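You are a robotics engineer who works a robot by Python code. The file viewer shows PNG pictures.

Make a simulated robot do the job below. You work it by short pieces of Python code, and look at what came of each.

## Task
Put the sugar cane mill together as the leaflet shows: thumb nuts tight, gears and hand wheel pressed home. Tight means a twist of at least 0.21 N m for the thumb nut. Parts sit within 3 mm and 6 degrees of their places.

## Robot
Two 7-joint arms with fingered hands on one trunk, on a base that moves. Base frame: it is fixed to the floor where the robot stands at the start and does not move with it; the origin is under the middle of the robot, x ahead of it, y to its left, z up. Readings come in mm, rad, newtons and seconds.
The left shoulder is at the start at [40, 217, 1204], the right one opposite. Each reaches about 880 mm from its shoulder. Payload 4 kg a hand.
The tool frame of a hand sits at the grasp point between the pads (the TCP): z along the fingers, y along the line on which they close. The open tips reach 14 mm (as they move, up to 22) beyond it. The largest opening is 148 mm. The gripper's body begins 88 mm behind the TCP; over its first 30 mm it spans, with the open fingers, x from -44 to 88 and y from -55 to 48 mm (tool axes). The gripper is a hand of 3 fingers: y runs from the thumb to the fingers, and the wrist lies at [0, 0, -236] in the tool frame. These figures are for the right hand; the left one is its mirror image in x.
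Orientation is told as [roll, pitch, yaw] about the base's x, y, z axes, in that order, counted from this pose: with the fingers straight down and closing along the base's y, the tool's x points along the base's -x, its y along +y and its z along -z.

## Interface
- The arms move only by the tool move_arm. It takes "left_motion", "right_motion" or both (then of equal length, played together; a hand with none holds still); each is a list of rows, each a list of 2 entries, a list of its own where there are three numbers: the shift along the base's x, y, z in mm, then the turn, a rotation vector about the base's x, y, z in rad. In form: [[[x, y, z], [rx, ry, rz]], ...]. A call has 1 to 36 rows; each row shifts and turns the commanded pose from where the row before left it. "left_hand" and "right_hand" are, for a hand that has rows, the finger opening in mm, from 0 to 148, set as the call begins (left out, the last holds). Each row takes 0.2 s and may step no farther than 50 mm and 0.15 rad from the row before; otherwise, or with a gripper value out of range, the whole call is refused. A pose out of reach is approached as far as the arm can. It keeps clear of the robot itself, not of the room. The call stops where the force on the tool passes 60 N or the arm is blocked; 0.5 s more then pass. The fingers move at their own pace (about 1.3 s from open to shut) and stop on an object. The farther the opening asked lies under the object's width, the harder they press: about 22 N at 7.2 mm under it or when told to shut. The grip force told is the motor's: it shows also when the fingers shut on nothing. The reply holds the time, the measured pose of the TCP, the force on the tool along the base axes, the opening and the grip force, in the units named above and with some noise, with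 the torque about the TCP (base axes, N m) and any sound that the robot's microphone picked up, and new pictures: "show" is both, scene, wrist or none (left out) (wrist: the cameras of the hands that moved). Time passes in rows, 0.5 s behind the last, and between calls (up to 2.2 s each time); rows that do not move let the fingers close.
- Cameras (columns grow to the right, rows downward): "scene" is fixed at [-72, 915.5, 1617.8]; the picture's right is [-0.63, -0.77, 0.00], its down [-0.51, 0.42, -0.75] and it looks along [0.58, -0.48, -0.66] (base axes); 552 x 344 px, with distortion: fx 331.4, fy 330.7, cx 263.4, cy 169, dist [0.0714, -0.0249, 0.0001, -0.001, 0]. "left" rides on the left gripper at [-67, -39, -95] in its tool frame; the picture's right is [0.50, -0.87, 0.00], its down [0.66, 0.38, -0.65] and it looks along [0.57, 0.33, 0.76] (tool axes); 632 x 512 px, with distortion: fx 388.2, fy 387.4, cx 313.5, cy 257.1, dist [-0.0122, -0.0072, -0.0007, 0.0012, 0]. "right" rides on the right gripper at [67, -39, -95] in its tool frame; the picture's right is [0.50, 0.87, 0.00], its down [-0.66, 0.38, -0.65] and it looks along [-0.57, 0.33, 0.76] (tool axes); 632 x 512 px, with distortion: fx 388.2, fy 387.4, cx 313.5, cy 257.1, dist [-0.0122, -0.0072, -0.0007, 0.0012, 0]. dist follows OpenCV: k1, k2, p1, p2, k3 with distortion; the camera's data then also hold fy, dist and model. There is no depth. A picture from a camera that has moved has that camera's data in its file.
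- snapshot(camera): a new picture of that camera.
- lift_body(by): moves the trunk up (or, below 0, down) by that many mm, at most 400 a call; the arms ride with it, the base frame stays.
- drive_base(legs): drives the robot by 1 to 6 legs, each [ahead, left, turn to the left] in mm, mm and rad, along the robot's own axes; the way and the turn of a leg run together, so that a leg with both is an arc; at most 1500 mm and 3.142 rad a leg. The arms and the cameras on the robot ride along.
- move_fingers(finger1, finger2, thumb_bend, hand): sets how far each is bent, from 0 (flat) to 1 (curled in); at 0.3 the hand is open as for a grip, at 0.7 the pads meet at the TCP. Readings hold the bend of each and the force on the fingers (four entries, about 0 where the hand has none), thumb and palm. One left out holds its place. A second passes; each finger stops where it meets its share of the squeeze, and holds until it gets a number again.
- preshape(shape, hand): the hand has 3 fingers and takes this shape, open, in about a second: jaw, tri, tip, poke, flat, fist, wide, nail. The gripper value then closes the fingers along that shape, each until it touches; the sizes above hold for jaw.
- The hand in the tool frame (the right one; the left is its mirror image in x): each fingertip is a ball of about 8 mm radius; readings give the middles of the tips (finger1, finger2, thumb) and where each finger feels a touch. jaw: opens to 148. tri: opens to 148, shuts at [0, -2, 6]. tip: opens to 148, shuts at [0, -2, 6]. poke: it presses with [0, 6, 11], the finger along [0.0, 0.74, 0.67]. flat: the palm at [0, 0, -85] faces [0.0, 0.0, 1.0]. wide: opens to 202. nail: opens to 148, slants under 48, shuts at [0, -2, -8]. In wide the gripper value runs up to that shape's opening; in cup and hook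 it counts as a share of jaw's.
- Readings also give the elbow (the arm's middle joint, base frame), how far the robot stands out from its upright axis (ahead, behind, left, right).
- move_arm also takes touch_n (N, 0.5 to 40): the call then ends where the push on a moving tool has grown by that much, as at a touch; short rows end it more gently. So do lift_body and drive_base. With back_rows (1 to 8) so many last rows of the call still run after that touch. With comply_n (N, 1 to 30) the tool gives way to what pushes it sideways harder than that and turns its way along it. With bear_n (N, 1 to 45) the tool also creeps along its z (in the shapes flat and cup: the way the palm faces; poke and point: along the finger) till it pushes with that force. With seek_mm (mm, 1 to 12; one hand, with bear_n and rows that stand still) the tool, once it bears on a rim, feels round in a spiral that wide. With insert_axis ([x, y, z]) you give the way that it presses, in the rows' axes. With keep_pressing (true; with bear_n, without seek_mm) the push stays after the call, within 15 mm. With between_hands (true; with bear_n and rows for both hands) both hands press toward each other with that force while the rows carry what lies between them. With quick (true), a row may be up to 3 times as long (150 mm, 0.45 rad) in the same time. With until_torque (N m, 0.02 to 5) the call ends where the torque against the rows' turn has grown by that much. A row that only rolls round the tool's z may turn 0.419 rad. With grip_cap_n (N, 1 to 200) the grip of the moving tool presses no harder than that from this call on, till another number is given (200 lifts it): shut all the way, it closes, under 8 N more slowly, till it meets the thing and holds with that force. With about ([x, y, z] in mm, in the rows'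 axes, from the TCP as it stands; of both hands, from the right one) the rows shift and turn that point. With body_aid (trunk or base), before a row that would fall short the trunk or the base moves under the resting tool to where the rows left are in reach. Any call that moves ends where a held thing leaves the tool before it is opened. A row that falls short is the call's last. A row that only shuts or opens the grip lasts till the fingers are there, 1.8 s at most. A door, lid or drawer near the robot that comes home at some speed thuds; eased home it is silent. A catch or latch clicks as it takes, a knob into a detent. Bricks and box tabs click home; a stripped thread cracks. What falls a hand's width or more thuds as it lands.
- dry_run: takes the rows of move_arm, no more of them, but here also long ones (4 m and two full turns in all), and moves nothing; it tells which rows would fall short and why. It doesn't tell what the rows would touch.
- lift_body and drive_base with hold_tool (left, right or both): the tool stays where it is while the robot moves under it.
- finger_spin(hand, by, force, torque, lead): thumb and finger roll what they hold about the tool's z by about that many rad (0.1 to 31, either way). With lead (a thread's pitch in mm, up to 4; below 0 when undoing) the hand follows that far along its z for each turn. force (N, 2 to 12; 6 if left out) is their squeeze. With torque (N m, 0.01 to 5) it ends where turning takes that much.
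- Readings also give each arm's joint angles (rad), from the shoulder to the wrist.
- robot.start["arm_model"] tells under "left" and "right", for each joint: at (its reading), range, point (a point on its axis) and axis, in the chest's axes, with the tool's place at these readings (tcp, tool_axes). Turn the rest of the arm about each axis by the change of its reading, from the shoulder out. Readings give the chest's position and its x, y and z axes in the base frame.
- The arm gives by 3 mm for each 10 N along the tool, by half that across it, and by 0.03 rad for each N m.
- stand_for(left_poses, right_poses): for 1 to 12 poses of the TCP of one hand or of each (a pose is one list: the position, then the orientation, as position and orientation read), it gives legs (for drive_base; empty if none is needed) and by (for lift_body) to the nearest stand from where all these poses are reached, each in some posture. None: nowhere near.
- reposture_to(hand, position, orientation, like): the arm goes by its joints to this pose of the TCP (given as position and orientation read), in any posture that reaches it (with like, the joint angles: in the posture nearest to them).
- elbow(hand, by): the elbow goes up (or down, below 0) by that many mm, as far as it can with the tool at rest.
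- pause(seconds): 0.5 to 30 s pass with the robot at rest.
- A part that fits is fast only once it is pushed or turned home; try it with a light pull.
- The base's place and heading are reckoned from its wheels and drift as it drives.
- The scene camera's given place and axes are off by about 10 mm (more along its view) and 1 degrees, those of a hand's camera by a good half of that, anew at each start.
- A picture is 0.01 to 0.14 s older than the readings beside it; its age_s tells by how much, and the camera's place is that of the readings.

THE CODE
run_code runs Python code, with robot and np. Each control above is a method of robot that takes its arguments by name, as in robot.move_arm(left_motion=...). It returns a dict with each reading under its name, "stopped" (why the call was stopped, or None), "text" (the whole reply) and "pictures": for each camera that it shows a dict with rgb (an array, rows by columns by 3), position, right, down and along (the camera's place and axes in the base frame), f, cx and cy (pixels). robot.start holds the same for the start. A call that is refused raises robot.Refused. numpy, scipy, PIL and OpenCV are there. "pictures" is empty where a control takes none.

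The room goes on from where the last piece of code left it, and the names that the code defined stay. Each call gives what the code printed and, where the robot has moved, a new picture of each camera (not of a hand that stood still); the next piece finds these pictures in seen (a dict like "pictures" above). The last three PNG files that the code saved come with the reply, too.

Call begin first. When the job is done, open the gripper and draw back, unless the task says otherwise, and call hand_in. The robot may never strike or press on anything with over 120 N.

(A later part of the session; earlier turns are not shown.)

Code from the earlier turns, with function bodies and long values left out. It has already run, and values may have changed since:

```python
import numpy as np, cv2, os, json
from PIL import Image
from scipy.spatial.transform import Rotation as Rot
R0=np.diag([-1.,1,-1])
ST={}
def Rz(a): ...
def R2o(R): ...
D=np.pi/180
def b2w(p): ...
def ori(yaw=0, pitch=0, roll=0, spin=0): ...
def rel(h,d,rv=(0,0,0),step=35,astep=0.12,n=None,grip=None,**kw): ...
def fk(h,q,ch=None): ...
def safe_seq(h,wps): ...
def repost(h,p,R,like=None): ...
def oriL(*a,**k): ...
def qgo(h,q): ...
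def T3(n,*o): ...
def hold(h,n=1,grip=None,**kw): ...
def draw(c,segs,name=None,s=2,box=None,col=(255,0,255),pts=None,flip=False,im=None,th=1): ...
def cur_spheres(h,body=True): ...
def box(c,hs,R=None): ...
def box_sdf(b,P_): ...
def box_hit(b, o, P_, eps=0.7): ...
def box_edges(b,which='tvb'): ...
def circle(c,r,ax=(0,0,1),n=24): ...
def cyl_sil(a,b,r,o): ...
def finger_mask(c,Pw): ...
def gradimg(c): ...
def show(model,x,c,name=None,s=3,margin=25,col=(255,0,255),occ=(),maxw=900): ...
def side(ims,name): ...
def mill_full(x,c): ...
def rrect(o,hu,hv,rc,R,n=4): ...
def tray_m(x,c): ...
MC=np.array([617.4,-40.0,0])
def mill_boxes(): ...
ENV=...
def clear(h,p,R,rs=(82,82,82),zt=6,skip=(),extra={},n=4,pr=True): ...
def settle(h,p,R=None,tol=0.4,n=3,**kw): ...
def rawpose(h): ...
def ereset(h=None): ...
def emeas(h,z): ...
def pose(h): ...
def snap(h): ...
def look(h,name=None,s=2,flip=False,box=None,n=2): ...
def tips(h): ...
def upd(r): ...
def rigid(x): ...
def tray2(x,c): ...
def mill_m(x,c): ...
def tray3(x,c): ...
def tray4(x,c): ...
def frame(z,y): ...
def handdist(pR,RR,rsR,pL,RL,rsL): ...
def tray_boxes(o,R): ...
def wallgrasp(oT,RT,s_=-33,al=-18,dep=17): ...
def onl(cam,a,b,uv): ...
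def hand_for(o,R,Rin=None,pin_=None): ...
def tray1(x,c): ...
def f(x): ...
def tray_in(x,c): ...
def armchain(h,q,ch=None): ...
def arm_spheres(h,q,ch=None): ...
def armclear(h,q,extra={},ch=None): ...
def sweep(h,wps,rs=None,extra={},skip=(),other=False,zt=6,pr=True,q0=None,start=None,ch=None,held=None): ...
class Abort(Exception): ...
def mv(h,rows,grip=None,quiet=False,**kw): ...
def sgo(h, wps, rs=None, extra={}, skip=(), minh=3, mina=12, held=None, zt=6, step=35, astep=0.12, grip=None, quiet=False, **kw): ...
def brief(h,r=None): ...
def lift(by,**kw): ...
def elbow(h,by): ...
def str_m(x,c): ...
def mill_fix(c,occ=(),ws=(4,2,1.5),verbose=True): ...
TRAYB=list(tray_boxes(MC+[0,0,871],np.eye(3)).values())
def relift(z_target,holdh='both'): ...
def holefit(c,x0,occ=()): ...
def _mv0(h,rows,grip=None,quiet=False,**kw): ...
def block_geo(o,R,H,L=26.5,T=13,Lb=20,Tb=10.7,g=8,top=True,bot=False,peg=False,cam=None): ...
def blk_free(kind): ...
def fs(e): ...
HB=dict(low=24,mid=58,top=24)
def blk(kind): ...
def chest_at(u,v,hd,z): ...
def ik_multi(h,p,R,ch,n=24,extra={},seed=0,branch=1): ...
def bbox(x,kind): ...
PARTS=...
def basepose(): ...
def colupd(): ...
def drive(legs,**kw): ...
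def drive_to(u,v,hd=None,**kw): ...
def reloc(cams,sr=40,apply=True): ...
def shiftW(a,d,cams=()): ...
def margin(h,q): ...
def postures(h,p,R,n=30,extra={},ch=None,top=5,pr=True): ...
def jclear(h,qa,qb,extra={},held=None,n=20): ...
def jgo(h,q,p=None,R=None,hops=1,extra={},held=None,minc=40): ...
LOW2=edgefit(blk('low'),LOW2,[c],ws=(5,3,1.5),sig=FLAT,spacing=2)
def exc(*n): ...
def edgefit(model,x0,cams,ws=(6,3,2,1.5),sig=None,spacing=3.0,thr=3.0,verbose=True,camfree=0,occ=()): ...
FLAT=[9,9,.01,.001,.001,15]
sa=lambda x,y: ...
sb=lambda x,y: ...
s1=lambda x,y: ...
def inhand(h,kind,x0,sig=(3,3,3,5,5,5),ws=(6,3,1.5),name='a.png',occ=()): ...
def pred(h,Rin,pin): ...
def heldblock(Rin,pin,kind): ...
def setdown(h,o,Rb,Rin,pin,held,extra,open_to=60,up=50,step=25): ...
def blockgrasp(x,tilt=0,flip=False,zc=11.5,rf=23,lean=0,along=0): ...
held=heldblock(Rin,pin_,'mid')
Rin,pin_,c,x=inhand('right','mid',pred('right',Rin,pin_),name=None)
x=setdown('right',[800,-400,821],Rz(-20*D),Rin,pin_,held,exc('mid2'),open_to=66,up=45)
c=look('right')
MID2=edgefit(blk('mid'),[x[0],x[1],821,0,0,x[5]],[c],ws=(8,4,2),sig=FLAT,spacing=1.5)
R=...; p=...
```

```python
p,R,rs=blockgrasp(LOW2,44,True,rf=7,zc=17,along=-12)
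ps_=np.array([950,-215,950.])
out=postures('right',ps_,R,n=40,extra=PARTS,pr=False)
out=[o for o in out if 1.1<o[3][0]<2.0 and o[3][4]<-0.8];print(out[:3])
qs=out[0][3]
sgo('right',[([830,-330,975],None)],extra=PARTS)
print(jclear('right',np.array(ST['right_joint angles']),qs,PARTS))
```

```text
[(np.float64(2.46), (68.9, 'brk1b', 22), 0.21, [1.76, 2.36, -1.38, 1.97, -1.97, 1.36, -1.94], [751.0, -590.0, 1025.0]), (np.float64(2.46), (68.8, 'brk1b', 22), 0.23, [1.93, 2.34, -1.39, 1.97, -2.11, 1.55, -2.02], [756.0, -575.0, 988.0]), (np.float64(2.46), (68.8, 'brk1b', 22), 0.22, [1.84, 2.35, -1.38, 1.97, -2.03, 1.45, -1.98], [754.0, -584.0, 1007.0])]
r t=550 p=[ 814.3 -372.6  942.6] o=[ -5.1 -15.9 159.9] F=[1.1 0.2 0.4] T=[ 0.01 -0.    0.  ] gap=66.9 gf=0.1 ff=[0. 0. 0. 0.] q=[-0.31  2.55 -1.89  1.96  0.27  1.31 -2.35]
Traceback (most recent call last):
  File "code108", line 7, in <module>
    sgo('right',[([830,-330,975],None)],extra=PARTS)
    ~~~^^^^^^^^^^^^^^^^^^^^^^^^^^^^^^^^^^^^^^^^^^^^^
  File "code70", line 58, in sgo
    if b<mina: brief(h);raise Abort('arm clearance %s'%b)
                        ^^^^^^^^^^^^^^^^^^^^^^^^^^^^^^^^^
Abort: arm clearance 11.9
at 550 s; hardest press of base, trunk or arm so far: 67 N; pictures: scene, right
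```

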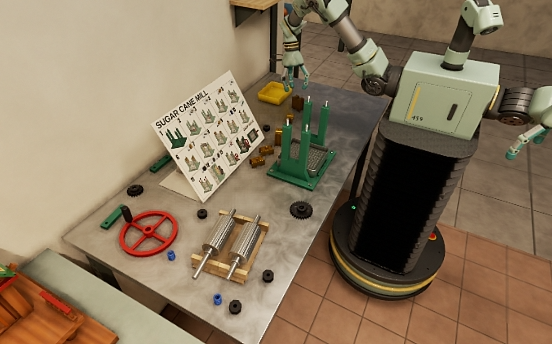

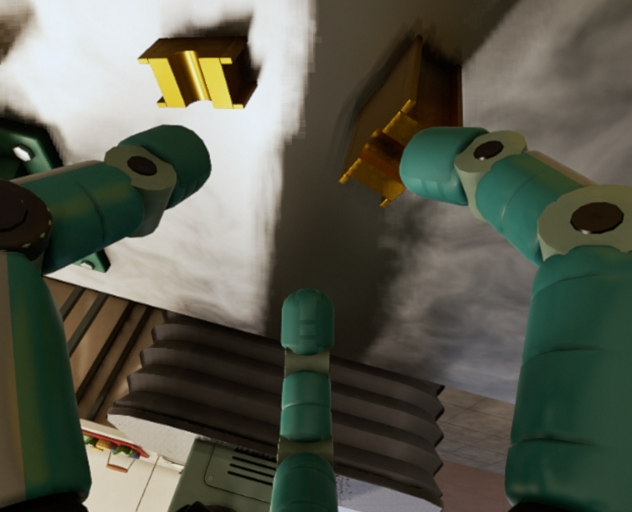

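```python
sgo('right',[([810,-270,955],ori(160))],extra=PARTS)
print(b2w(ST['right_elbow']))
for i in range(3):
    if b2w(ST['right_elbow'])[2]<1130: break
    elbow('right',-100);print(armclear('right',ST['right_joint angles']))
```

```text
hand (39.0, 'mid2', 'f1', 0.0) arm (43.3, 'shelf', 22) other 461 ikerr 42
right hand would fall short: row 1 (row 1: joint 1, 2, 7 at its end (1 is at the shoulder); short by 46.0 mm and 0.14 rad; another posture of the arm reaches the last pose; with body_aid the robot looks for a place from which the rows are in reach)
Traceback (most recent call last):
  File "code109", line 2, in <module>
    sgo('right',[([810,-270,955],ori(160))],extra=PARTS)
    ~~~^^^^^^^^^^^^^^^^^^^^^^^^^^^^^^^^^^^^^^^^^^^^^^^^^
  File "code70", line 50, in sgo
    sweep(h,wps,rs,extra,skip,True,zt,held=held);print(t);raise Abort('path not clear')
                                                          ^^^^^^^^^^^^^^^^^^^^^^^^^^^^^
Abort: path not clear
at 550 s; hardest press of base, trunk or arm so far: 67 N; pictures: scene
```

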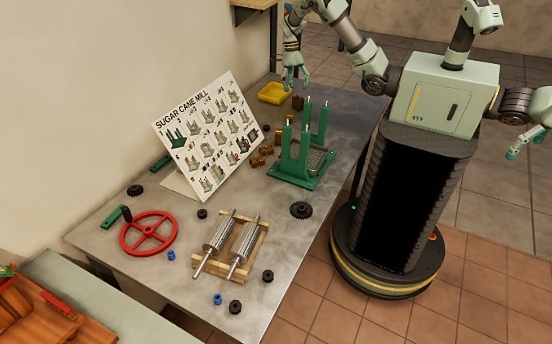

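```python
q0=np.array(ST['right_joint angles'])
for pp,RR_ in [([800,-260,980],ori(160)),([820,-240,1000],ori(200))]:
    out=postures('right',np.array(pp,float),RR_,n=30,extra=PARTS,pr=False)
    out=[o for o in out if 0.8<o[3][0]<1.8 and o[3][4]<-0.8][:2]
    for o in out:
        print(pp,o,jclear('right',q0,o[3],PARTS));print('   ',[fk('right',q0+(np.array(o[3])-q0)*t)[0].round().tolist() for t in(.25,.5,.75)])
```

```text
[800, -260, 980] (np.float64(3.12), (91.3, 'shelf', 9), 0.38, [1.24, 2.19, -0.91, 2.13, -2.0, 2.23, -0.41], [783.0, -531.0, 1146.0]) ((19.9, 'mid2', np.float64(0.1)), (43.0, 'shelf', 22))
    [[703.0, -328.0, 938.0], [668.0, -335.0, 949.0], [715.0, -321.0, 940.0]]
[800, -260, 980] (np.float64(3.11), (92.4, 'shelf', 9), 0.38, [1.32, 2.15, -0.93, 2.13, -2.09, 2.35, -0.46], [791.0, -524.0, 1128.0]) ((19.8, 'mid2', np.float64(0.1)), (43.0, 'shelf', 22))
    [[697.0, -328.0, 940.0], [663.0, -340.0, 951.0], [714.0, -324.0, 939.0]]
[820, -240, 1000] (np.float64(3.27), (74.5, 'shelf', 9), 0.46, [1.2, 2.11, -0.83, 2.01, -2.11, 2.38, -1.22], [797.0, -504.0, 1146.0]) ((19.5, 'mid2', np.float64(0.1)), (43.0, 'shelf', 22))
    [[706.0, -327.0, 938.0], [682.0, -331.0, 948.0], [737.0, -308.0, 946.0]]
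[820, -240, 1000] (np.float64(3.21), (74.6, 'shelf', 9), 0.43, [1.14, 2.14, -0.82, 2.01, -2.03, 2.29, -1.18], [791.0, -508.0, 1159.0]) ((19.5, 'mid2', np.float64(0.15)), (43.0, 'shelf', 22))
    [[711.0, -326.0, 936.0], [684.0, -327.0, 947.0], [736.0, -305.0, 947.0]]
at 550 s; hardest press of base, trunk or arm so far: 67 N; pictures: none, as the robot has not moved
```

```python
qs=np.array(out[0][3])
for k in(1,2,3,4):
    qk=q0+(qs-q0)*k/4;pk,Rk=fk('right',qk);U,_,Vt=np.linalg.svd(Rk)
    r=repost('right',pk+[0,0,45 if k<4 else 0],U@Vt,qk);ereset('right');print(armclear('right',ST['right_joint angles']))
    if r['stopped'] or 'leant' in r['text']: raise Abort('x')
wps=[([880,-230,960],R),([1010,-190,920],R),(p+[-25,-60,40],R),(p+[0,0,25],R),(p,R)]
sweep('right',wps,(11,11,46),exc('low2'));print(sweep.q,safe_seq('right',wps))
```

```text
r t=552 p=[ 707.1 -326.8  982.7] o=[-10.5 -49.2 179. ] F=[-0.5  0.2 -0.3] T=[ 0.02  0.   -0.01] gap=66.9 gf=0.1 ff=[0. 0. 0. 0.] q=[ 0.2   2.54 -1.59  1.95 -0.47  1.72 -1.97]
(58.5, 'brk1b', 22)
r t=553 p=[ 681.3 -331.4  993.2] o=[ -12.8  -56.1 -152.7] F=[-1.2 -0.8  0.4] T=[ 0.01 -0.    0.  ] gap=66.9 gf=0.1 ff=[0.  0.1 0.  0.2] q=[ 0.46  2.42 -1.3   1.97 -0.97  2.02 -1.86]
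(69.9, 'shelf', 16)
r t=555 p=[ 738.  -307.8  986.4] o=[   0.5  -35.9 -147.4] F=[-0.1  0.5 -0.6] T=[-0.01  0.01  0.01] gap=66.9 gf=0.0 ff=[0.  0.  0.  0.1] q=[ 0.72  2.3  -0.99  1.95 -1.47  2.19 -1.62]
(70.5, 'shelf', 15)
r t=556 p=[ 821.6 -243.4  996.6] o=[   0.7   -0.5 -160.4] F=[ 0.4  0.7 -0.3] T=[ 0.02  0.   -0.01] gap=66.9 gf=0.1 ff=[0.1 0.1 0.1 0. ] q=[ 1.14  2.15 -0.83  2.   -2.02  2.28 -1.19]
(73.8, 'shelf', 9)
  hand (92.6, 'leaf', 'cam', 0.0) arm (73.5, 'shelf', 9)  
  hand (62.8, 'leaf', 'th', 0.64) arm (67.2, 'brk1b', 22)  
  hand (26.0, 'leaf', 'cam', 0.55) arm (57.8, 'mid2', 8)  
  hand (8.1, 'wall', 'f1', 1.0) arm (19.2, 'leaf', 22)  
  hand (0.4, 'table', 'f2', 1.0) arm (19.2, 'leaf', 22)  
[ 2.124  1.801 -2.088  1.213 -1.808  0.925 -2.006] every row is in reach
at 556 s; hardest press of base, trunk or arm so far: 67 N; pictures: scene, right
```

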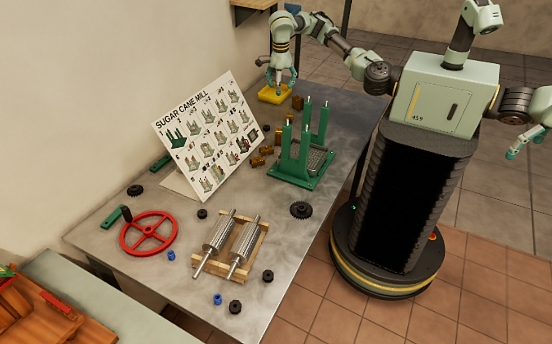

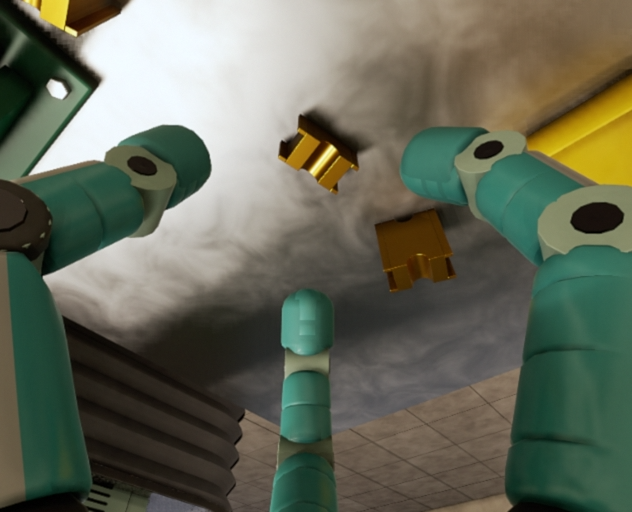

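```python
def fingers(h,f1=None,f2=None,th=None):
    a={k:float(v) for k,v in dict(finger1=f1,finger2=f2,thumb_bend=th).items() if v is not None}
    r=upd(robot.move_fingers(hand=h,**a));tips(h);return r
fingers('right',.68,.68,.51)
sgo('right',[([930,-200,960],R),([1015,-160,915],R),(p+[-15,-35,36],R)],extra=PARTS,step=20)
c=look('right');LOW2=edgefit(blk('low'),LOW2,[c],ws=(10,4,2),sig=FLAT,spacing=1.5,thr=2);show(blk('low'),LOW2,c,'a.png',s=3,maxw=600);tips('right')
```

```text
tips r [12.3 12.  42.8] z [5.7 5.5 6.4] bend [0.68, 0.67, 0.51] {}
r t=566 p=[1060.2  -62.6  878.8] o=[   0.1   43.9 -113.9] F=[-0.6  0.3 -0.5] T=[0.01 0.04 0.01] gap=35.0 gf=0.0 ff=[0. 0. 0. 0.] q=[ 2.02  1.92 -1.83  1.36 -1.94  1.1  -2.03]
  arm clear (46.2, 'leaf', 22)
fit [1064.54   -6.63  820.99   -0.      0.     65.7 ] n/med px [(233, 0.39)]
  tips r [12.4 11.3 42.8] z [6.2 5.4 6.4] bend [0.68, 0.68, 0.51] {}
at 566 s; hardest press of base, trunk or arm so far: 67 N; pictures: scene, right, a.png
```

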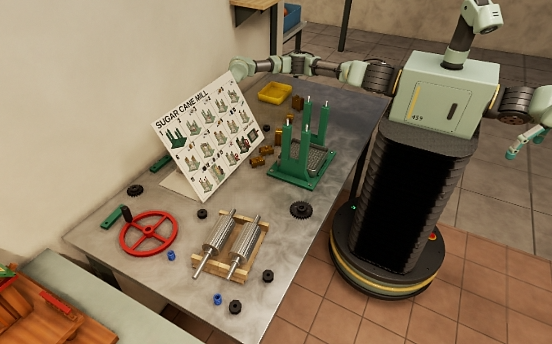

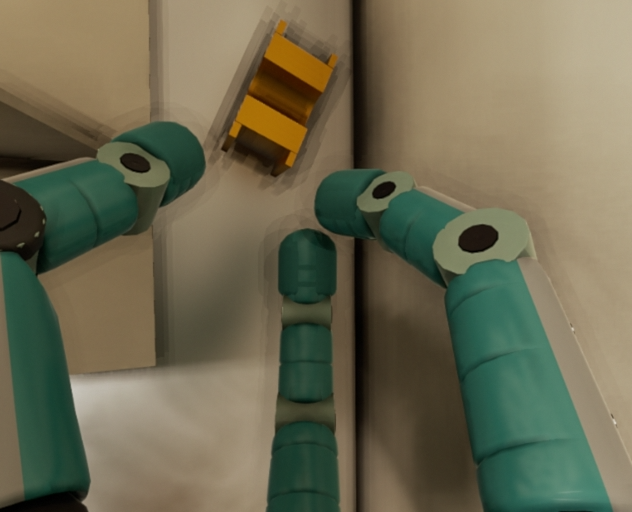

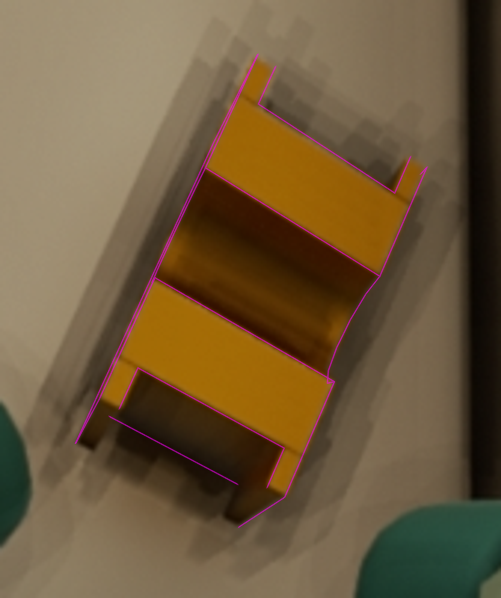

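```python
p,R,rs=blockgrasp(LOW2,44,True,rf=8,zc=17.5,along=-12);PARTS['low2']=bbox(LOW2,'low')
sweep('right',[(p+[-4,-8,18],R),(p,R)],None,{'m':PARTS['low2']},skip=tuple(ENV))
r=sgo('right',[(p+[-4,-8,18],R),(p,R)],extra=exc('low2'),minh=-1.5,step=5,touch_n=4)
if not r['stopped'] or np.linalg.norm(pose('right')[0]-p)<4:
    hold('right',1,0,quiet=True);hold('right',4);tips('right')
    rel('right',[-2,-4,6],step=2);hold('right',3);tips('right')
    Rin,pin_,c,x=inhand('right','low',LOW2+[-2,-4,6,0,0,0],sig=(4,4,4,10,10,10),ws=(12,6,3,1.5))
```

```text
hand (2.0, 'm', 'f2', 1.0) arm (25.4, 'leaf', 22)  
  hand (0.8, 'm', 'f2', 0.5) arm (25.4, 'leaf', 22)  
r t=569 p=[1073.5  -28.2  842.8] o=[  -0.2   44.5 -114.4] F=[0.4 0.1 0.2] T=[0.04 0.01 0.01] gap=35.0 gf=0.0 ff=[0.1 0.  0.  0. ] q=[ 2.07  1.81 -2.06  1.22 -1.78  0.89 -2.  ]
  arm clear (32.4, 'leaf', 22)
r t=572 p=[1073.5  -28.2  842.8] o=[   0.    44.3 -114.4] F=[ 0.6 -0.2  0.1] T=[-0.04 -0.06  0.01] gap=25.8 gf=21.7 ff=[ 0.   0.1 19.6  0.1] q=[ 2.06  1.81 -2.05  1.23 -1.78  0.89 -1.99]
  tips r [ 5.1  6.3 35. ] z [6.  5.8 4.8] bend [0.71, 0.71, 0.54] {'right_touch': [None, None, [0.0, -30.2, 5.0]]}
r t=573 p=[1071.2  -32.   848.7] o=[   0.2   44.3 -114.4] F=[-0.1  0.9 -1.7] T=[-0.03 -0.03 -0.01] gap=25.8 gf=22.3 ff=[ 0.   0.  19.6  0. ] q=[ 2.05  1.83 -2.    1.26 -1.83  0.94 -1.99]
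r t=574 p=[1071.2  -32.   848.7] o=[   0.2   44.2 -114.4] F=[-0.2  0.2 -2. ] T=[-0.03 -0.03 -0.01] gap=25.8 gf=21.6 ff=[ 0.   0.  19.6  0. ] q=[ 2.05  1.83 -2.    1.26 -1.83  0.94 -1.99]
  tips r [ 5.1  6.3 35. ] z [6.  5.8 4.8] bend [0.71, 0.71, 0.54] {'right_touch': [None, None, [0.7, -30.3, 4.7]]}
fit [1064.85   -9.52  824.04   -2.5    -7.7    64.35] n/med px [(191, 0.23)]
at 574 s; hardest press of base, trunk or arm so far: 67 N; pictures: scene, right, a.png
```

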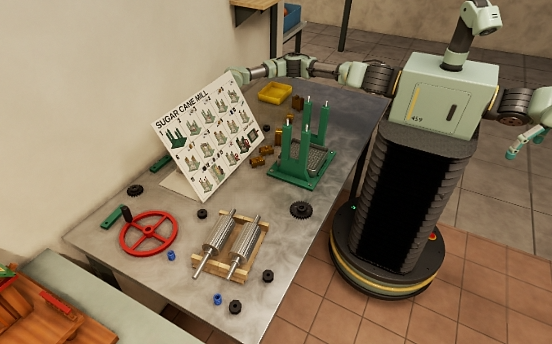

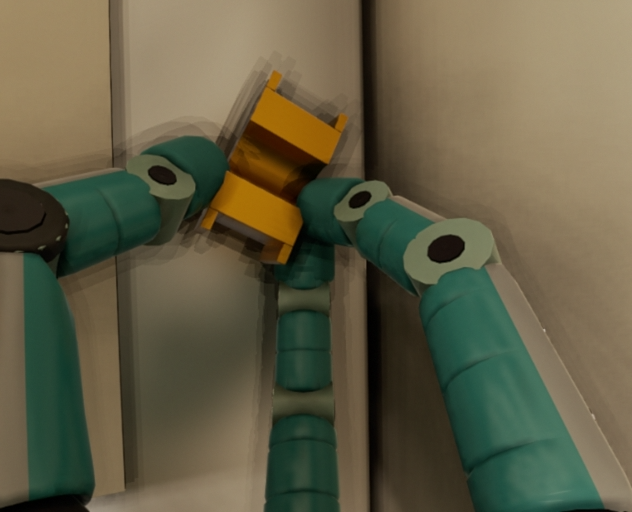

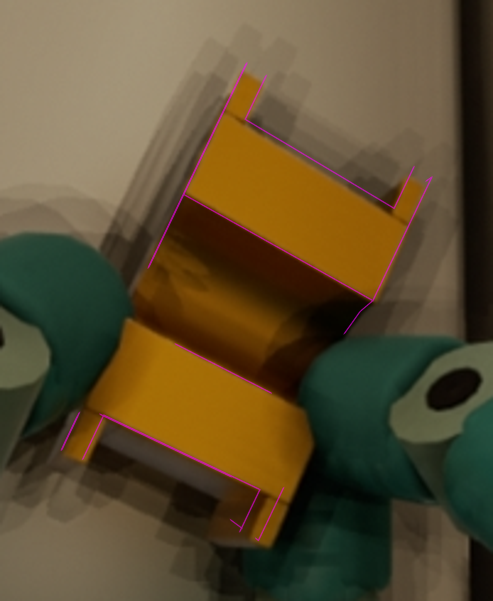

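```python
held=heldblock(Rin,pin_,'low');p,R=pose('right')
sgo('right',[(p+[-12,-30,14],None),([1030,-170,868],None),([935,-245,868],None)],held=held,extra=exc('low2'),step=15,minh=-3);tips('right')
x=pred('right',Rin,pin_);x[3:5]=0;x[2]+=3
Rin,pin_,c,x=inhand('right','low',x,sig=(4,4,4,10,10,10),ws=(8,5,3,1.5))
```

```text
r t=581 p=[ 935.1 -244.8  868.4] o=[   0.2   44.3 -114.4] F=[ 0.8 -0.6 -1.7] T=[-0.02 -0.02  0.03] gap=25.8 gf=22.2 ff=[ 0.   0.  19.5  0. ] q=[ 1.85  2.52 -1.62  2.02 -1.98  1.18 -1.98]
  arm clear (90.2, 'table', 8)
  tips r [ 5.1  6.3 35. ] z [6.  5.8 4.8] bend [0.71, 0.71, 0.54] {'right_touch': [None, None, [0.0, -29.2, 4.7]]}
fit [ 929.22 -222.53  843.6    -1.64   -1.01   64.38] n/med px [(161, 0.33)]
at 581 s; hardest press of base, trunk or arm so far: 67 N; pictures: scene, right, a.png
```

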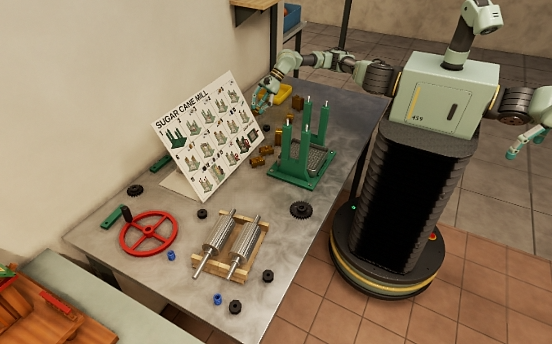

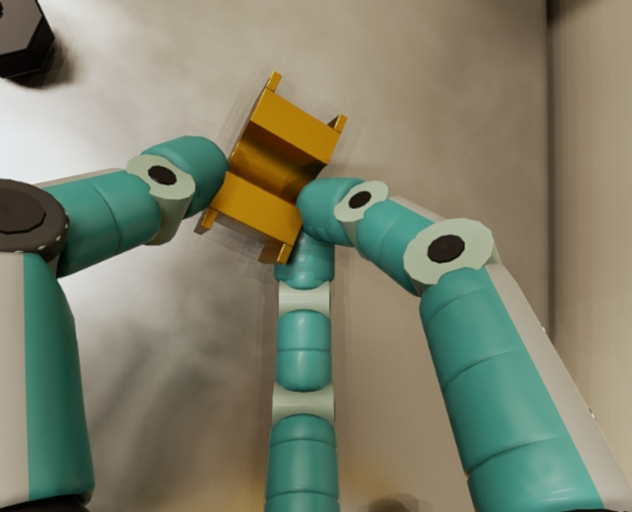

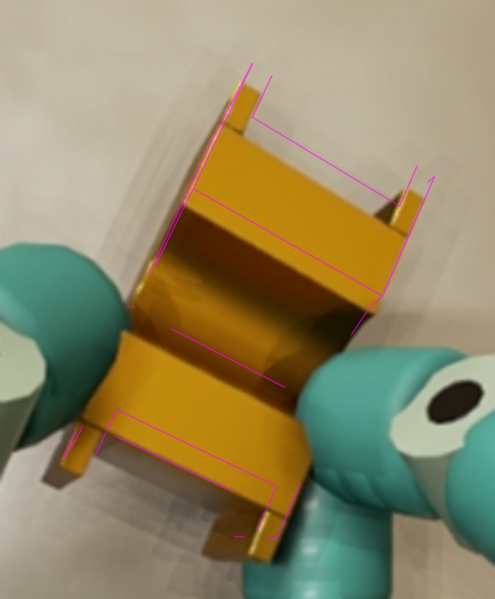

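```python
r=rel('right',[0,0,-32],step=2,touch_n=4)
fingers('right',.68,.68,.5)
p,R=pose('right');rel('right',R[:,1]*2+[0,0,0],quiet=True);rel('right',[0,0,45],step=10,quiet=True)
xg=np.array([927,-226,821,0,0,64.5]);PARTS['low2']=bbox(xg,'low')
for fl in(True,False):
    p,R,rs=blockgrasp(xg,0,fl,rf=14,zc=11.5);print(R2o(R)/D,safe_seq('right',[(p+[0,0,45],R)]));sweep('right',[(p+[0,0,60],R),(p,R)],(42,)*3,PARTS);print(sweep.q)
```

```text
r t=585 p=[ 935.2 -245.2  841.9] o=[   0.1   44.3 -114.4] F=[ 0.1  0.5 -0.5] T=[-0.02 -0.02 -0.01] gap=25.7 gf=22.0 ff=[ 0.1  0.1 20.   0. ] q=[ 1.9   2.54 -1.7   2.01 -2.01  1.14 -2.  ]
  STOPPED: stopped in row 16 (right hand): the force on the tool changed by as much as was asked; the commanded pose now 
  tips r [10.2 12.3 45.1] z [6.5 5.8 6.1] bend [0.68, 0.68, 0.5] {}
[   0.     0.  -115.5] every row is in reach
  hand (14.8, 'leaf', 'cam', 1.0) arm (58.2, 'shelf', 15)  
  hand (3.0, 'table', 'f1', 1.0) arm (55.7, 'leaf', 22)  
[ 1.22   2.018 -1.404  1.657 -1.95   1.691 -2.001]
[ 0.   0.  64.5] right hand would fall short: row 1 (row 1: joint 7 at its end (1 is at the shoulder); short by 26.0 mm and 2.391 rad; another posture of the arm reaches the last pose; with body_aid the robot looks for a place from which the rows are in reach)
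  hand (21.1, 'low2', 'f2', 0.0) arm (47.9, 'shelf', 16)  
  hand (3.0, 'table', 'f1', 1.0) arm (49.9, 'leaf', 22)  
[-0.521  2.437 -1.189  1.756 -2.51  -0.711 -2.592]
at 588 s; hardest press of base, trunk or arm so far: 67 N; pictures: scene, right
```

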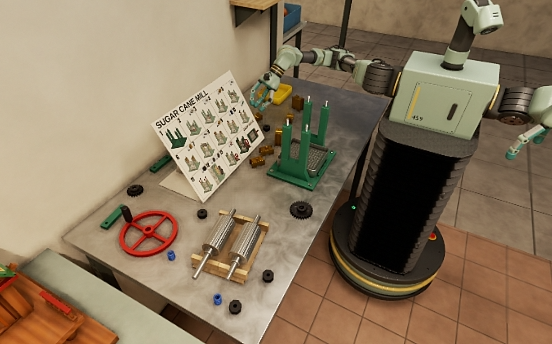

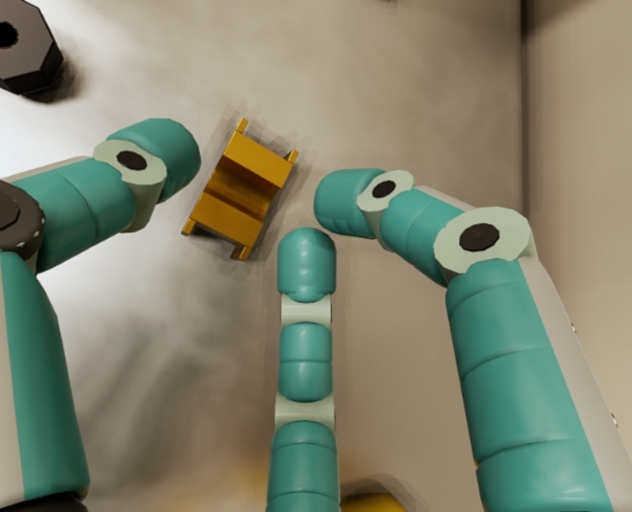

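```python
def pick_block(h,x,kind,name,flip,zc,rf=14,tilt=0,lean=0,along=0,opening=64,up=15,minh=0):
    p,R,rs=blockgrasp(x,tilt,flip,zc,rf,lean,along);r_=opening/2+8
    hh=HB[kind]-zc+(10 if kind=='top' else 0)+22
    sgo(h,[(p+[0,0,hh],R)],rs=(r_,)*3,extra=PARTS,grip=opening,quiet=True,step=25)
    c=look(h);x=edgefit(blk(kind),x,[c],ws=(10,5,2.5,1.5),sig=FLAT,spacing=1.5,thr=2);im=show(blk(kind),x,c,s=3,maxw=500)
    if edgefit.stat[0][1]>0.5: Image.fromarray(im).save('a.png');raise Abort('poor fit')
    p,R,rs=blockgrasp(x,tilt,flip,zc,rf,lean,along)
    r=sgo(h,[(p+[0,0,hh-12],R),(p,R)],extra=exc(name),minh=minh,step=6,touch_n=4,quiet=True)
    if np.linalg.norm(pose(h)[0]-p)>3: raise Abort('blocked')
    hold(h,1,0,quiet=True,grip_cap_n=200);hold(h,4,quiet=True)
    rel(h,[0,0,up],step=4,quiet=True);hold(h,3);tips(h)
    Rin,pin,c,x2=inhand(h,kind,x+[0,0,up,0,0,0],name=None);side([im,show(blk(kind),x2,c,s=3,maxw=500)],'a.png')
    PARTS.pop(name,None);return Rin,pin
c=look('right');xg=edgefit(blk('low'),xg,[c],ws=(12,6,3,1.5),sig=FLAT,spacing=1.5,thr=2);PARTS['low2']=bbox(xg,'low')
Rin,pin_=pick_block('right',xg,'low','low2',True,11.5)
```

```text
fit [ 925.36 -226.85  821.      0.      0.     61.53] n/med px [(217, 0.39)]
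fit [ 924.68 -226.59  821.      0.      0.     62.44] n/med px [(216, 0.45)]
r t=598 p=[ 937.5 -233.2  853.4] o=[   0.1    0.1 -117.5] F=[-0.6 -0.6 -2.3] T=[ 0.    0.01 -0.04] gap=25.7 gf=21.7 ff=[ 0.1  0.  20.5  0. ] q=[ 1.17  2.05 -1.33  1.67 -1.93  1.72 -1.99]
  tips r [ 5.7  5.7 31.9] z [5.1 3.9 6.3] bend [0.71, 0.71, 0.56] {'right_touch': [None, None, [0.5, -27.7, 6.4]]}
fit [ 924.56 -227.43  835.9     0.17   -0.7    62.58] n/med px [(241, 0.29)]
at 598 s; hardest press of base, trunk or arm so far: 67 N; pictures: scene, right, a.png
```

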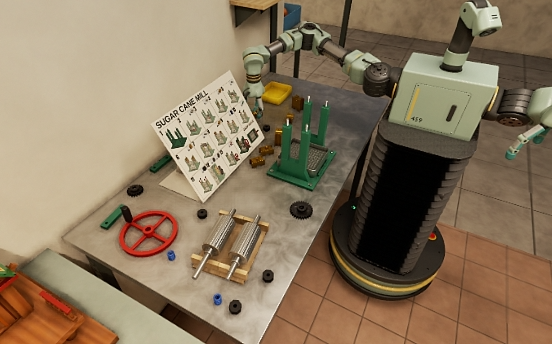

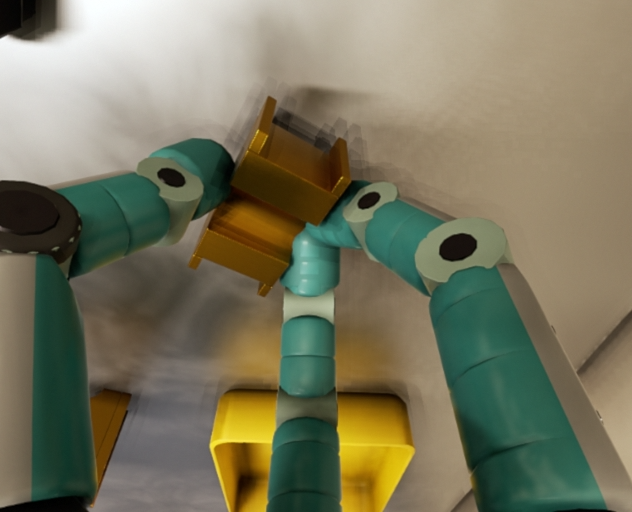

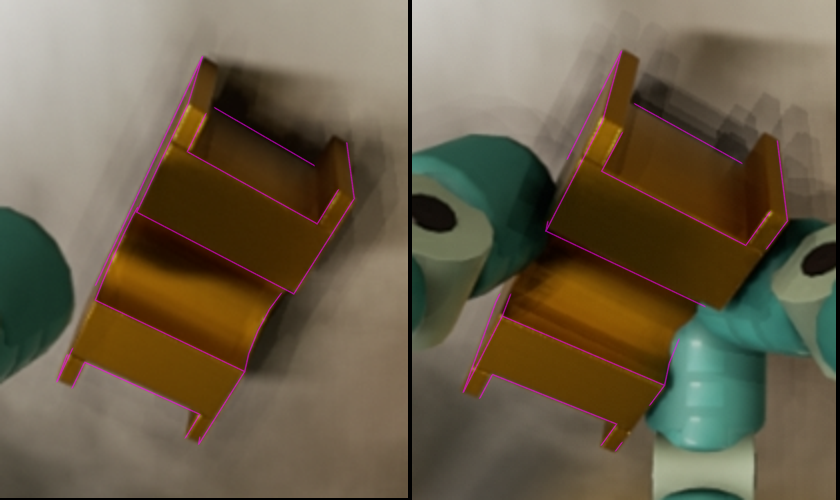

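```python
held=heldblock(Rin,pin_,'low')
sgo('right',[([880,-240,930],None),([790,-210,990],ori(200))],held=held,extra=PARTS,step=25)
lift(210);colupd()
sgo('right',[([680,-100,1220],ori(150)),([600,-20,1250],ori(110))],held=held,step=25);tips('right')
drive_to(150,-300);drive_to(150,-100);drive_to(150,-100,0);drive_to(150,-30)
brief('right');brief('left')
```

```text
r t=603 p=[ 789.9 -209.9  989.8] o=[  -0.3    0.1 -159.9] F=[-0.1  0.  -2.8] T=[-0.02 -0.02  0.  ] gap=25.4 gf=22.6 ff=[ 0.2  0.  20.4  0. ] q=[ 1.1   2.08 -0.78  2.1  -1.96  2.2  -0.98]
  arm clear (75.8, 'shelf', 9)
chest [ 255. -389. 1278.] [-449.0, 57.0] None
r t=611 p=[ 599.8  -19.8 1250.5] o=[ -0.1   0.1 110.2] F=[ 0.5 -0.4 -2.6] T=[0.03 0.02 0.01] gap=25.4 gf=22.1 ff=[ 0.1  0.  20.2  0. ] q=[-0.43  2.13  0.78  1.98 -1.64  1.96  1.33]
  arm clear (201.8, 'shelf', 8)
  tips r [ 5.7  5.7 31.9] z [5.1 3.9 6.3] bend [0.71, 0.71, 0.56] {'right_touch': [None, None, [-0.5, -28.0, 6.3]]}
base [ 157.  -305.7   89.7] None []
base [ 147.4 -105.5   89.7] None []
base [ 145.  -103.2    3.8] None []
base [ 153.  -101.     3.9] None []
base [147.  -32.8   3.7] None []
r t=623 p=[ 546.  -350.6 1249. ] o=[ 0.2 -0.3 24.2] F=[-0.3 -0.3 -2.1] T=[ 0.05 -0.02 -0.02] gap=26.0 gf=21.1 ff=[ 0.  0. 20.  0.] q=[-0.43  2.13  0.78  1.98 -1.64  1.96  1.33]
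l t=623 p=[ 431.3  250.4 1280.9] o=[ -0.2   0.1 154.5] F=[0.2 1.1 0.8] T=[-0.    0.02  0.02] gap=127.6 gf=0.0 ff=[0. 0. 0. 0.] q=[ 2.49  1.   -1.78  2.2  -1.6   2.17  1.51]
at 623 s; hardest press of base, trunk or arm so far: 67 N; pictures: scene, right, left
```

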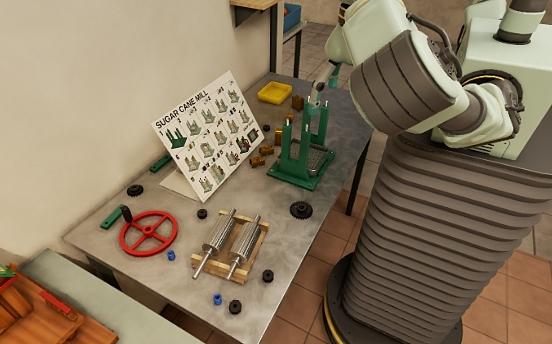

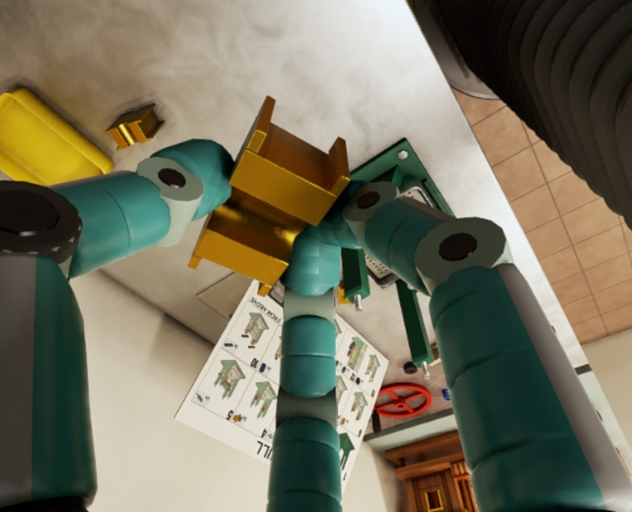

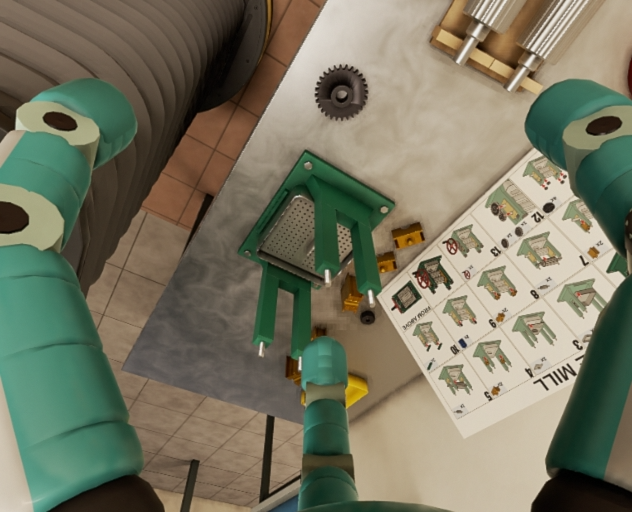

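```python
cams=[]
sgo('left',[([560,200,1220],oriL(20,0,0,-30))],grip=148,quiet=True);cams.append(look('left'))
reloc(cams,55)
sgo('left',[([640,130,1180],oriL(0,0,0,-30))],quiet=True);cams.append(look('left'))
reloc(cams,25);print(basepose())
sgo('left',[([540,300,1220],oriL(40,0,0,-30))],quiet=True)
pv,Rv=np.array([540,-350,1250.]),ori(20)
out=postures('right',pv,Rv,extra=PARTS,pr=False);out=[o for o in out if o[3][0]>1.5];print(out[:2])
q0=np.array(ST['right_joint angles']);print(jclear('right',q0,out[0][3],PARTS,held),[fk('right',q0+(np.array(out[0][3])-q0)*t)[0].round().tolist() for t in(.25,.5,.75)])
```

```text
reloc n [103] shift [  2.1 -21.6  -0.2] rot deg -1.98 med 0.16 view dev 0.5
reloc n [141, 139] shift [ 0.3  0.2 -0.1] rot deg -0.06 med 0.1 view dev 0.7
(np.float64(148.62549535756517), np.float64(-30.94599416709954), np.float64(1.6190962871043852))
[(np.float64(3.56), (398.1, 'shelf', 22), 0.54, [2.27, 1.08, -1.76, 1.97, -1.96, 2.32, 1.31], [364.0, -549.0, 1401.0]), (np.float64(3.48), (398.1, 'shelf', 22), 0.51, [2.23, 1.08, -1.72, 1.97, -1.99, 2.35, 1.3], [368.0, -549.0, 1395.0])]
((221.6, 'column', np.float64(0.8)), (378.1, 'shelf', 22)) [[480.0, -458.0, 1237.0], [484.0, -439.0, 1189.0], [521.0, -372.0, 1192.0]]
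at 628 s; hardest press of base, trunk or arm so far: 67 N; pictures: scene, left
```

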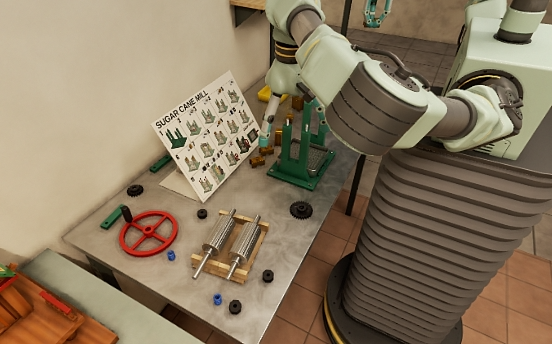

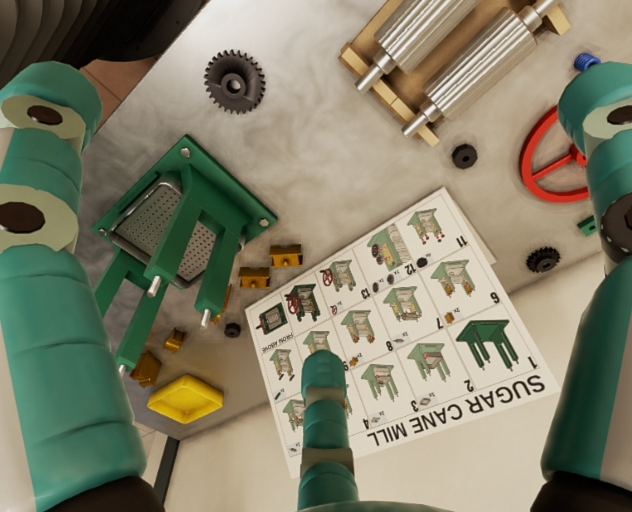

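```python
qs=np.array(out[0][3])
for k in(1,2,3):
    qk=q0+(qs-q0)*k/3
    r=repost('right',pv+[30,0,0],Rv,qk) if False else qgo('right',qk)
    ereset('right')
    if r['stopped'] or 'leant' in r['text']: raise Abort('x')
tips('right')
SLOT={'L':MC+[0,85,0],'R':MC+[0,-85,0]}
def sym_target(Rin,yaw_hint,h='right'):
    # block frame is symmetric under a half turn: choose the one giving the hand yaw nearest the hint
    best=None
    for a in(0,180):
        Rb=Rz(a*D);Rh=Rb@Rin.T;d=np.linalg.norm(Rot.from_matrix(Rh@ori(yaw_hint).T).as_rotvec())
        if best is None or d<best[0]: best=(d,Rb)
    return best[1]
Rb=sym_target(Rin,0)
pf,Rf=hand_for(SLOT['L']+[0,0,1066],Rb,Rin,pin_);print(pf,R2o(Rf)/D)
sgo('right',[([600,-200,1180],Rf),(pf+[0,0,40],Rf),(pf,Rf)],held=held,step=25)
Rin,pin_,c,x=inhand('right','low',pred('right',Rin,pin_),name=None)
xm=edgefit(mill_m,[*MC,0],[c],ws=(6,3,1.5),sig=[3,3,3,.3],occ=TRAYB+[bbox(x,'low')])
im=draw(c,mill_m(xm,c)[0],None,1.6);draw(c,blk('low')(x,c)[0],'a.png',1.6,im=im,col=(0,255,255))
```

```text
r t=632 p=[ 473.3 -463.  1219.7] o=[13.5 -4.9  0.3] F=[-0.1 -0.6 -2.5] T=[ 0.02 -0.02 -0.02] gap=26.0 gf=22.3 ff=[ 0.   0.  20.2  0.1] q=[ 0.5   1.81 -0.11  1.98 -1.71  2.04  1.32]
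r t=634 p=[ 509.9 -392.5 1183. ] o=[22.5 -4.2  9.9] F=[-0.4 -0.3 -1.5] T=[ 0.04  0.02 -0.07] gap=26.0 gf=21.7 ff=[ 0.   0.  20.4  0. ] q=[ 1.17  1.42 -0.69  1.99 -1.89  2.23  1.3 ]
r t=637 p=[ 540.5 -349.2 1255.3] o=[ 0.1 -0.2 20.6] F=[-0.6 -0.2 -2. ] T=[ 0.05 -0.01 -0.05] gap=25.6 gf=21.7 ff=[ 0.   0.1 20.   0. ] q=[ 2.26  1.09 -1.72  1.98 -1.98  2.37  1.29]
  tips r [ 5.7  5.7 31.9] z [5.1 3.9 6.3] bend [0.71, 0.71, 0.56] {'right_touch': [None, None, [0.0, -28.7, 5.9]]}
[ 616.331   59.365 1083.614] [ 0.232 -0.636 -0.115]
r t=643 p=[ 615.    58.9 1084.6] o=[ 0.1 -1.   0.1] F=[ 0.8  0.8 -2.3] T=[0.01 0.01 0.03] gap=25.6 gf=22.2 ff=[ 0.1  0.1 19.8  0.1] q=[ 1.68  0.05 -1.56  1.54 -2.12  1.93  2.47]
fit [ 615.98   44.59 1067.58   -0.99    1.39 -179.52] n/med px [(242, 0.24)]
fit [618.9  -38.73  -0.72   0.02] n/med px [(121, 0.26)]
at 643 s; hardest press of base, trunk or arm so far: 67 N; pictures: scene, right, a.png
```

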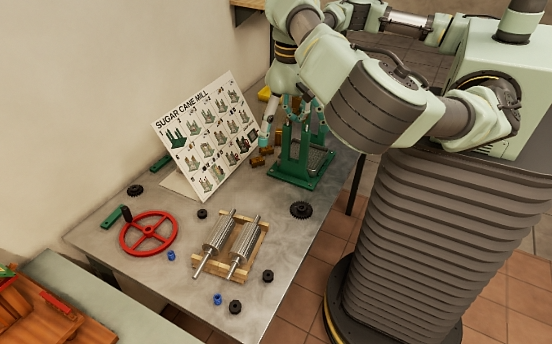

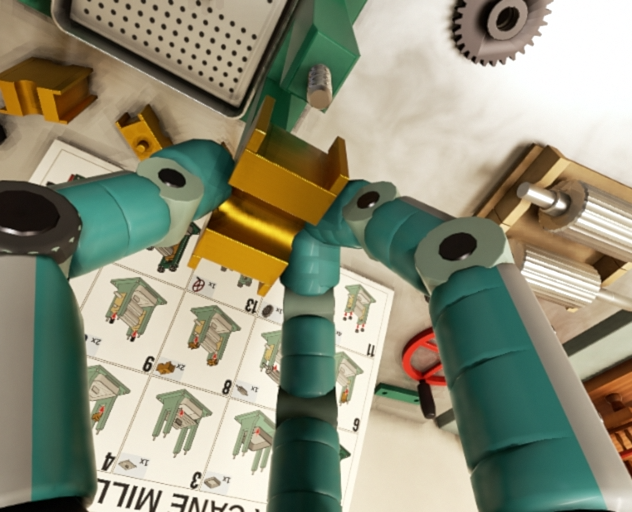

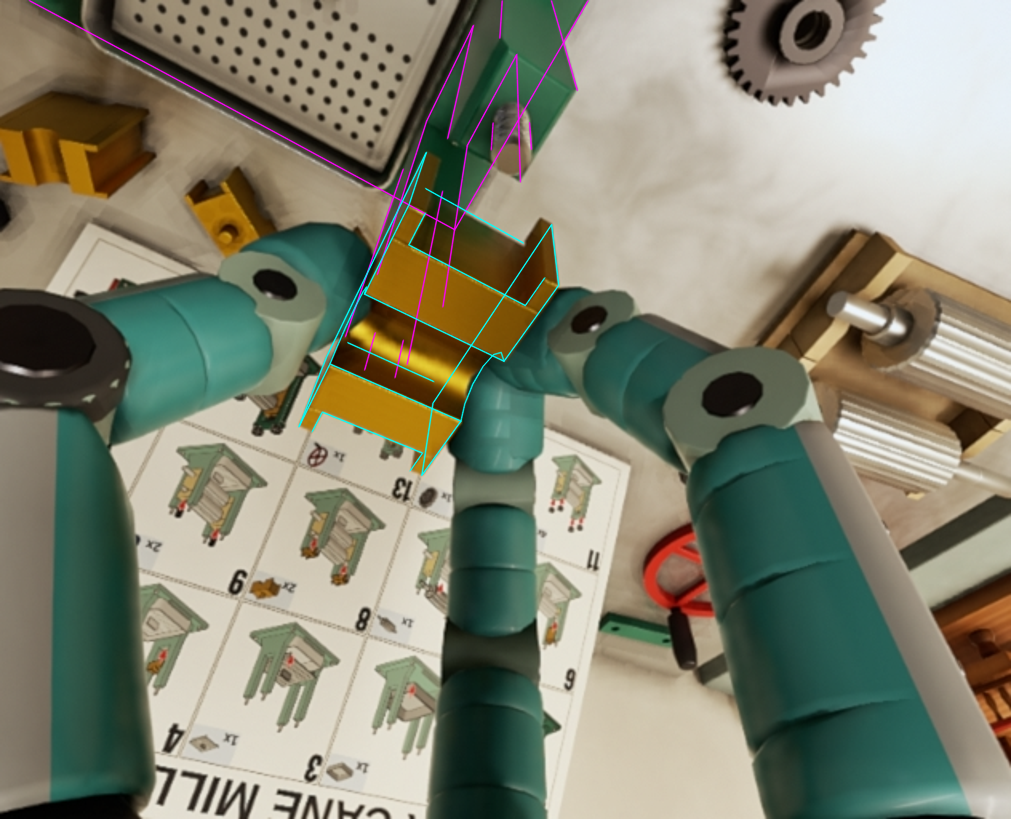

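```python
print(list(ENV.keys()),list(PARTS.keys()))
c=look('right','a.png',s=2)
```

```text
['table', 'wall', 'leaf', 'stand', 'prop', 'prop2', 'yellow', 'house', 'post-1-1', 'stud-1-1', 'post-11', 'stud-11', 'foot-1', 'post1-1', 'stud1-1', 'post11', 'stud11', 'foot1', 'plate', 'column', 'tray', 'tab', 'shelfpost', 'shelf', 'brk1', 'brk1b', 'brk2'] ['low1', 'mid1', 'mid2', 'nut4']
at 643 s; hardest press of base, trunk or arm so far: 67 N; pictures: a.png
```

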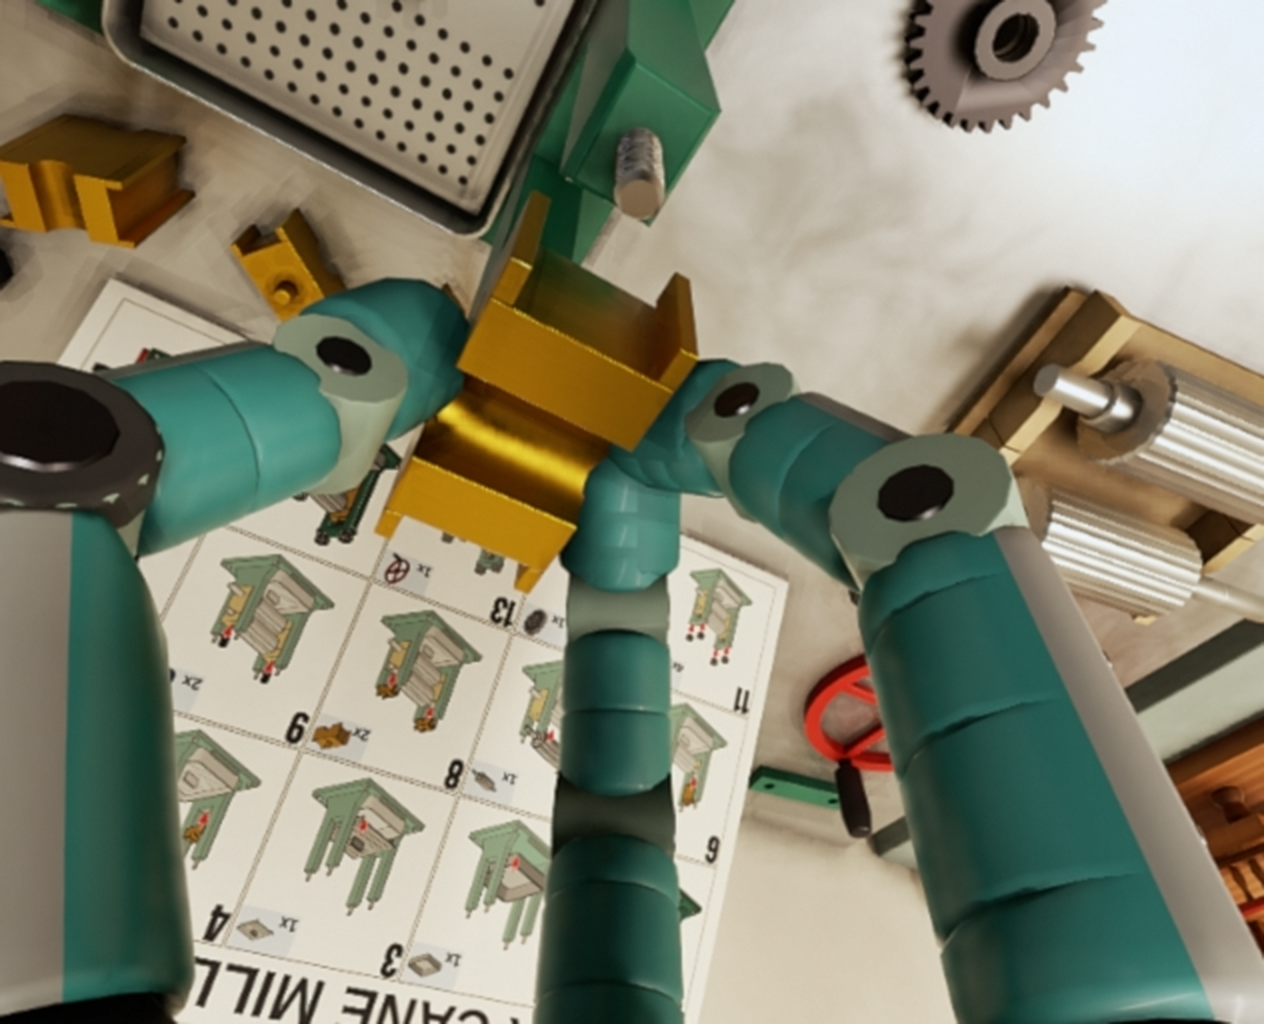

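```python
h='right'
print(pred(h,Rin,pin_))
Rb=sym_target(Rin,0)
pf,Rf=hand_for(np.array([617.4,45,1041]),Rb,Rin,pin_)
print(pf,Rot.from_matrix(Rf@R0.T).as_euler('xyz')/D)
r=sgo(h,[(pf+[0,0,18],Rf),(pf,Rf)],held=held,minh=0,step=6,touch_n=4)
hold(h,2,quiet=True)
Rin2,pin2,c,x=inhand(h,'low',pred(h,Rin,pin_),name=None,ws=(3,1.5))
bb=box(x[:3]+[0,0,12],[26,13.4,12])
xm=edgefit(mill_m,[*MC,0],[c],ws=(5,3,1.5),sig=[3,3,3,.3],occ=[bb],spacing=1.5)
im=draw(c,list(blk('low')(x,c)[0])+list(mill_m(xm,c)[0]),'a.png',s=3,box=(150,0,450,320))
print(MC)
```

```text
[ 616.014   44.588 1067.59    -0.967    1.443 -179.467]
[ 616.855   59.986 1057.952] [-0.864  0.404 -0.467]
r t=644 p=[ 617.    59.4 1058.5] o=[-1.   0.6 -0.6] F=[ 0.1 -0.  -2.7] T=[0.02 0.02 0.  ] gap=25.6 gf=22.0 ff=[ 0.   0.  19.9  0.1] q=[ 1.63  0.04 -1.59  1.5  -2.12  1.92  2.46]
fit [ 617.68   43.93 1041.85    0.3    -0.11  179.89] n/med px [(237, 0.29)]
fit [617.32 -38.94  -4.5   -0.26] n/med px [(149, 0.47)]
[617.4 -40.    0. ]
at 645 s; hardest press of base, trunk or arm so far: 67 N; pictures: scene, right, a.png
```

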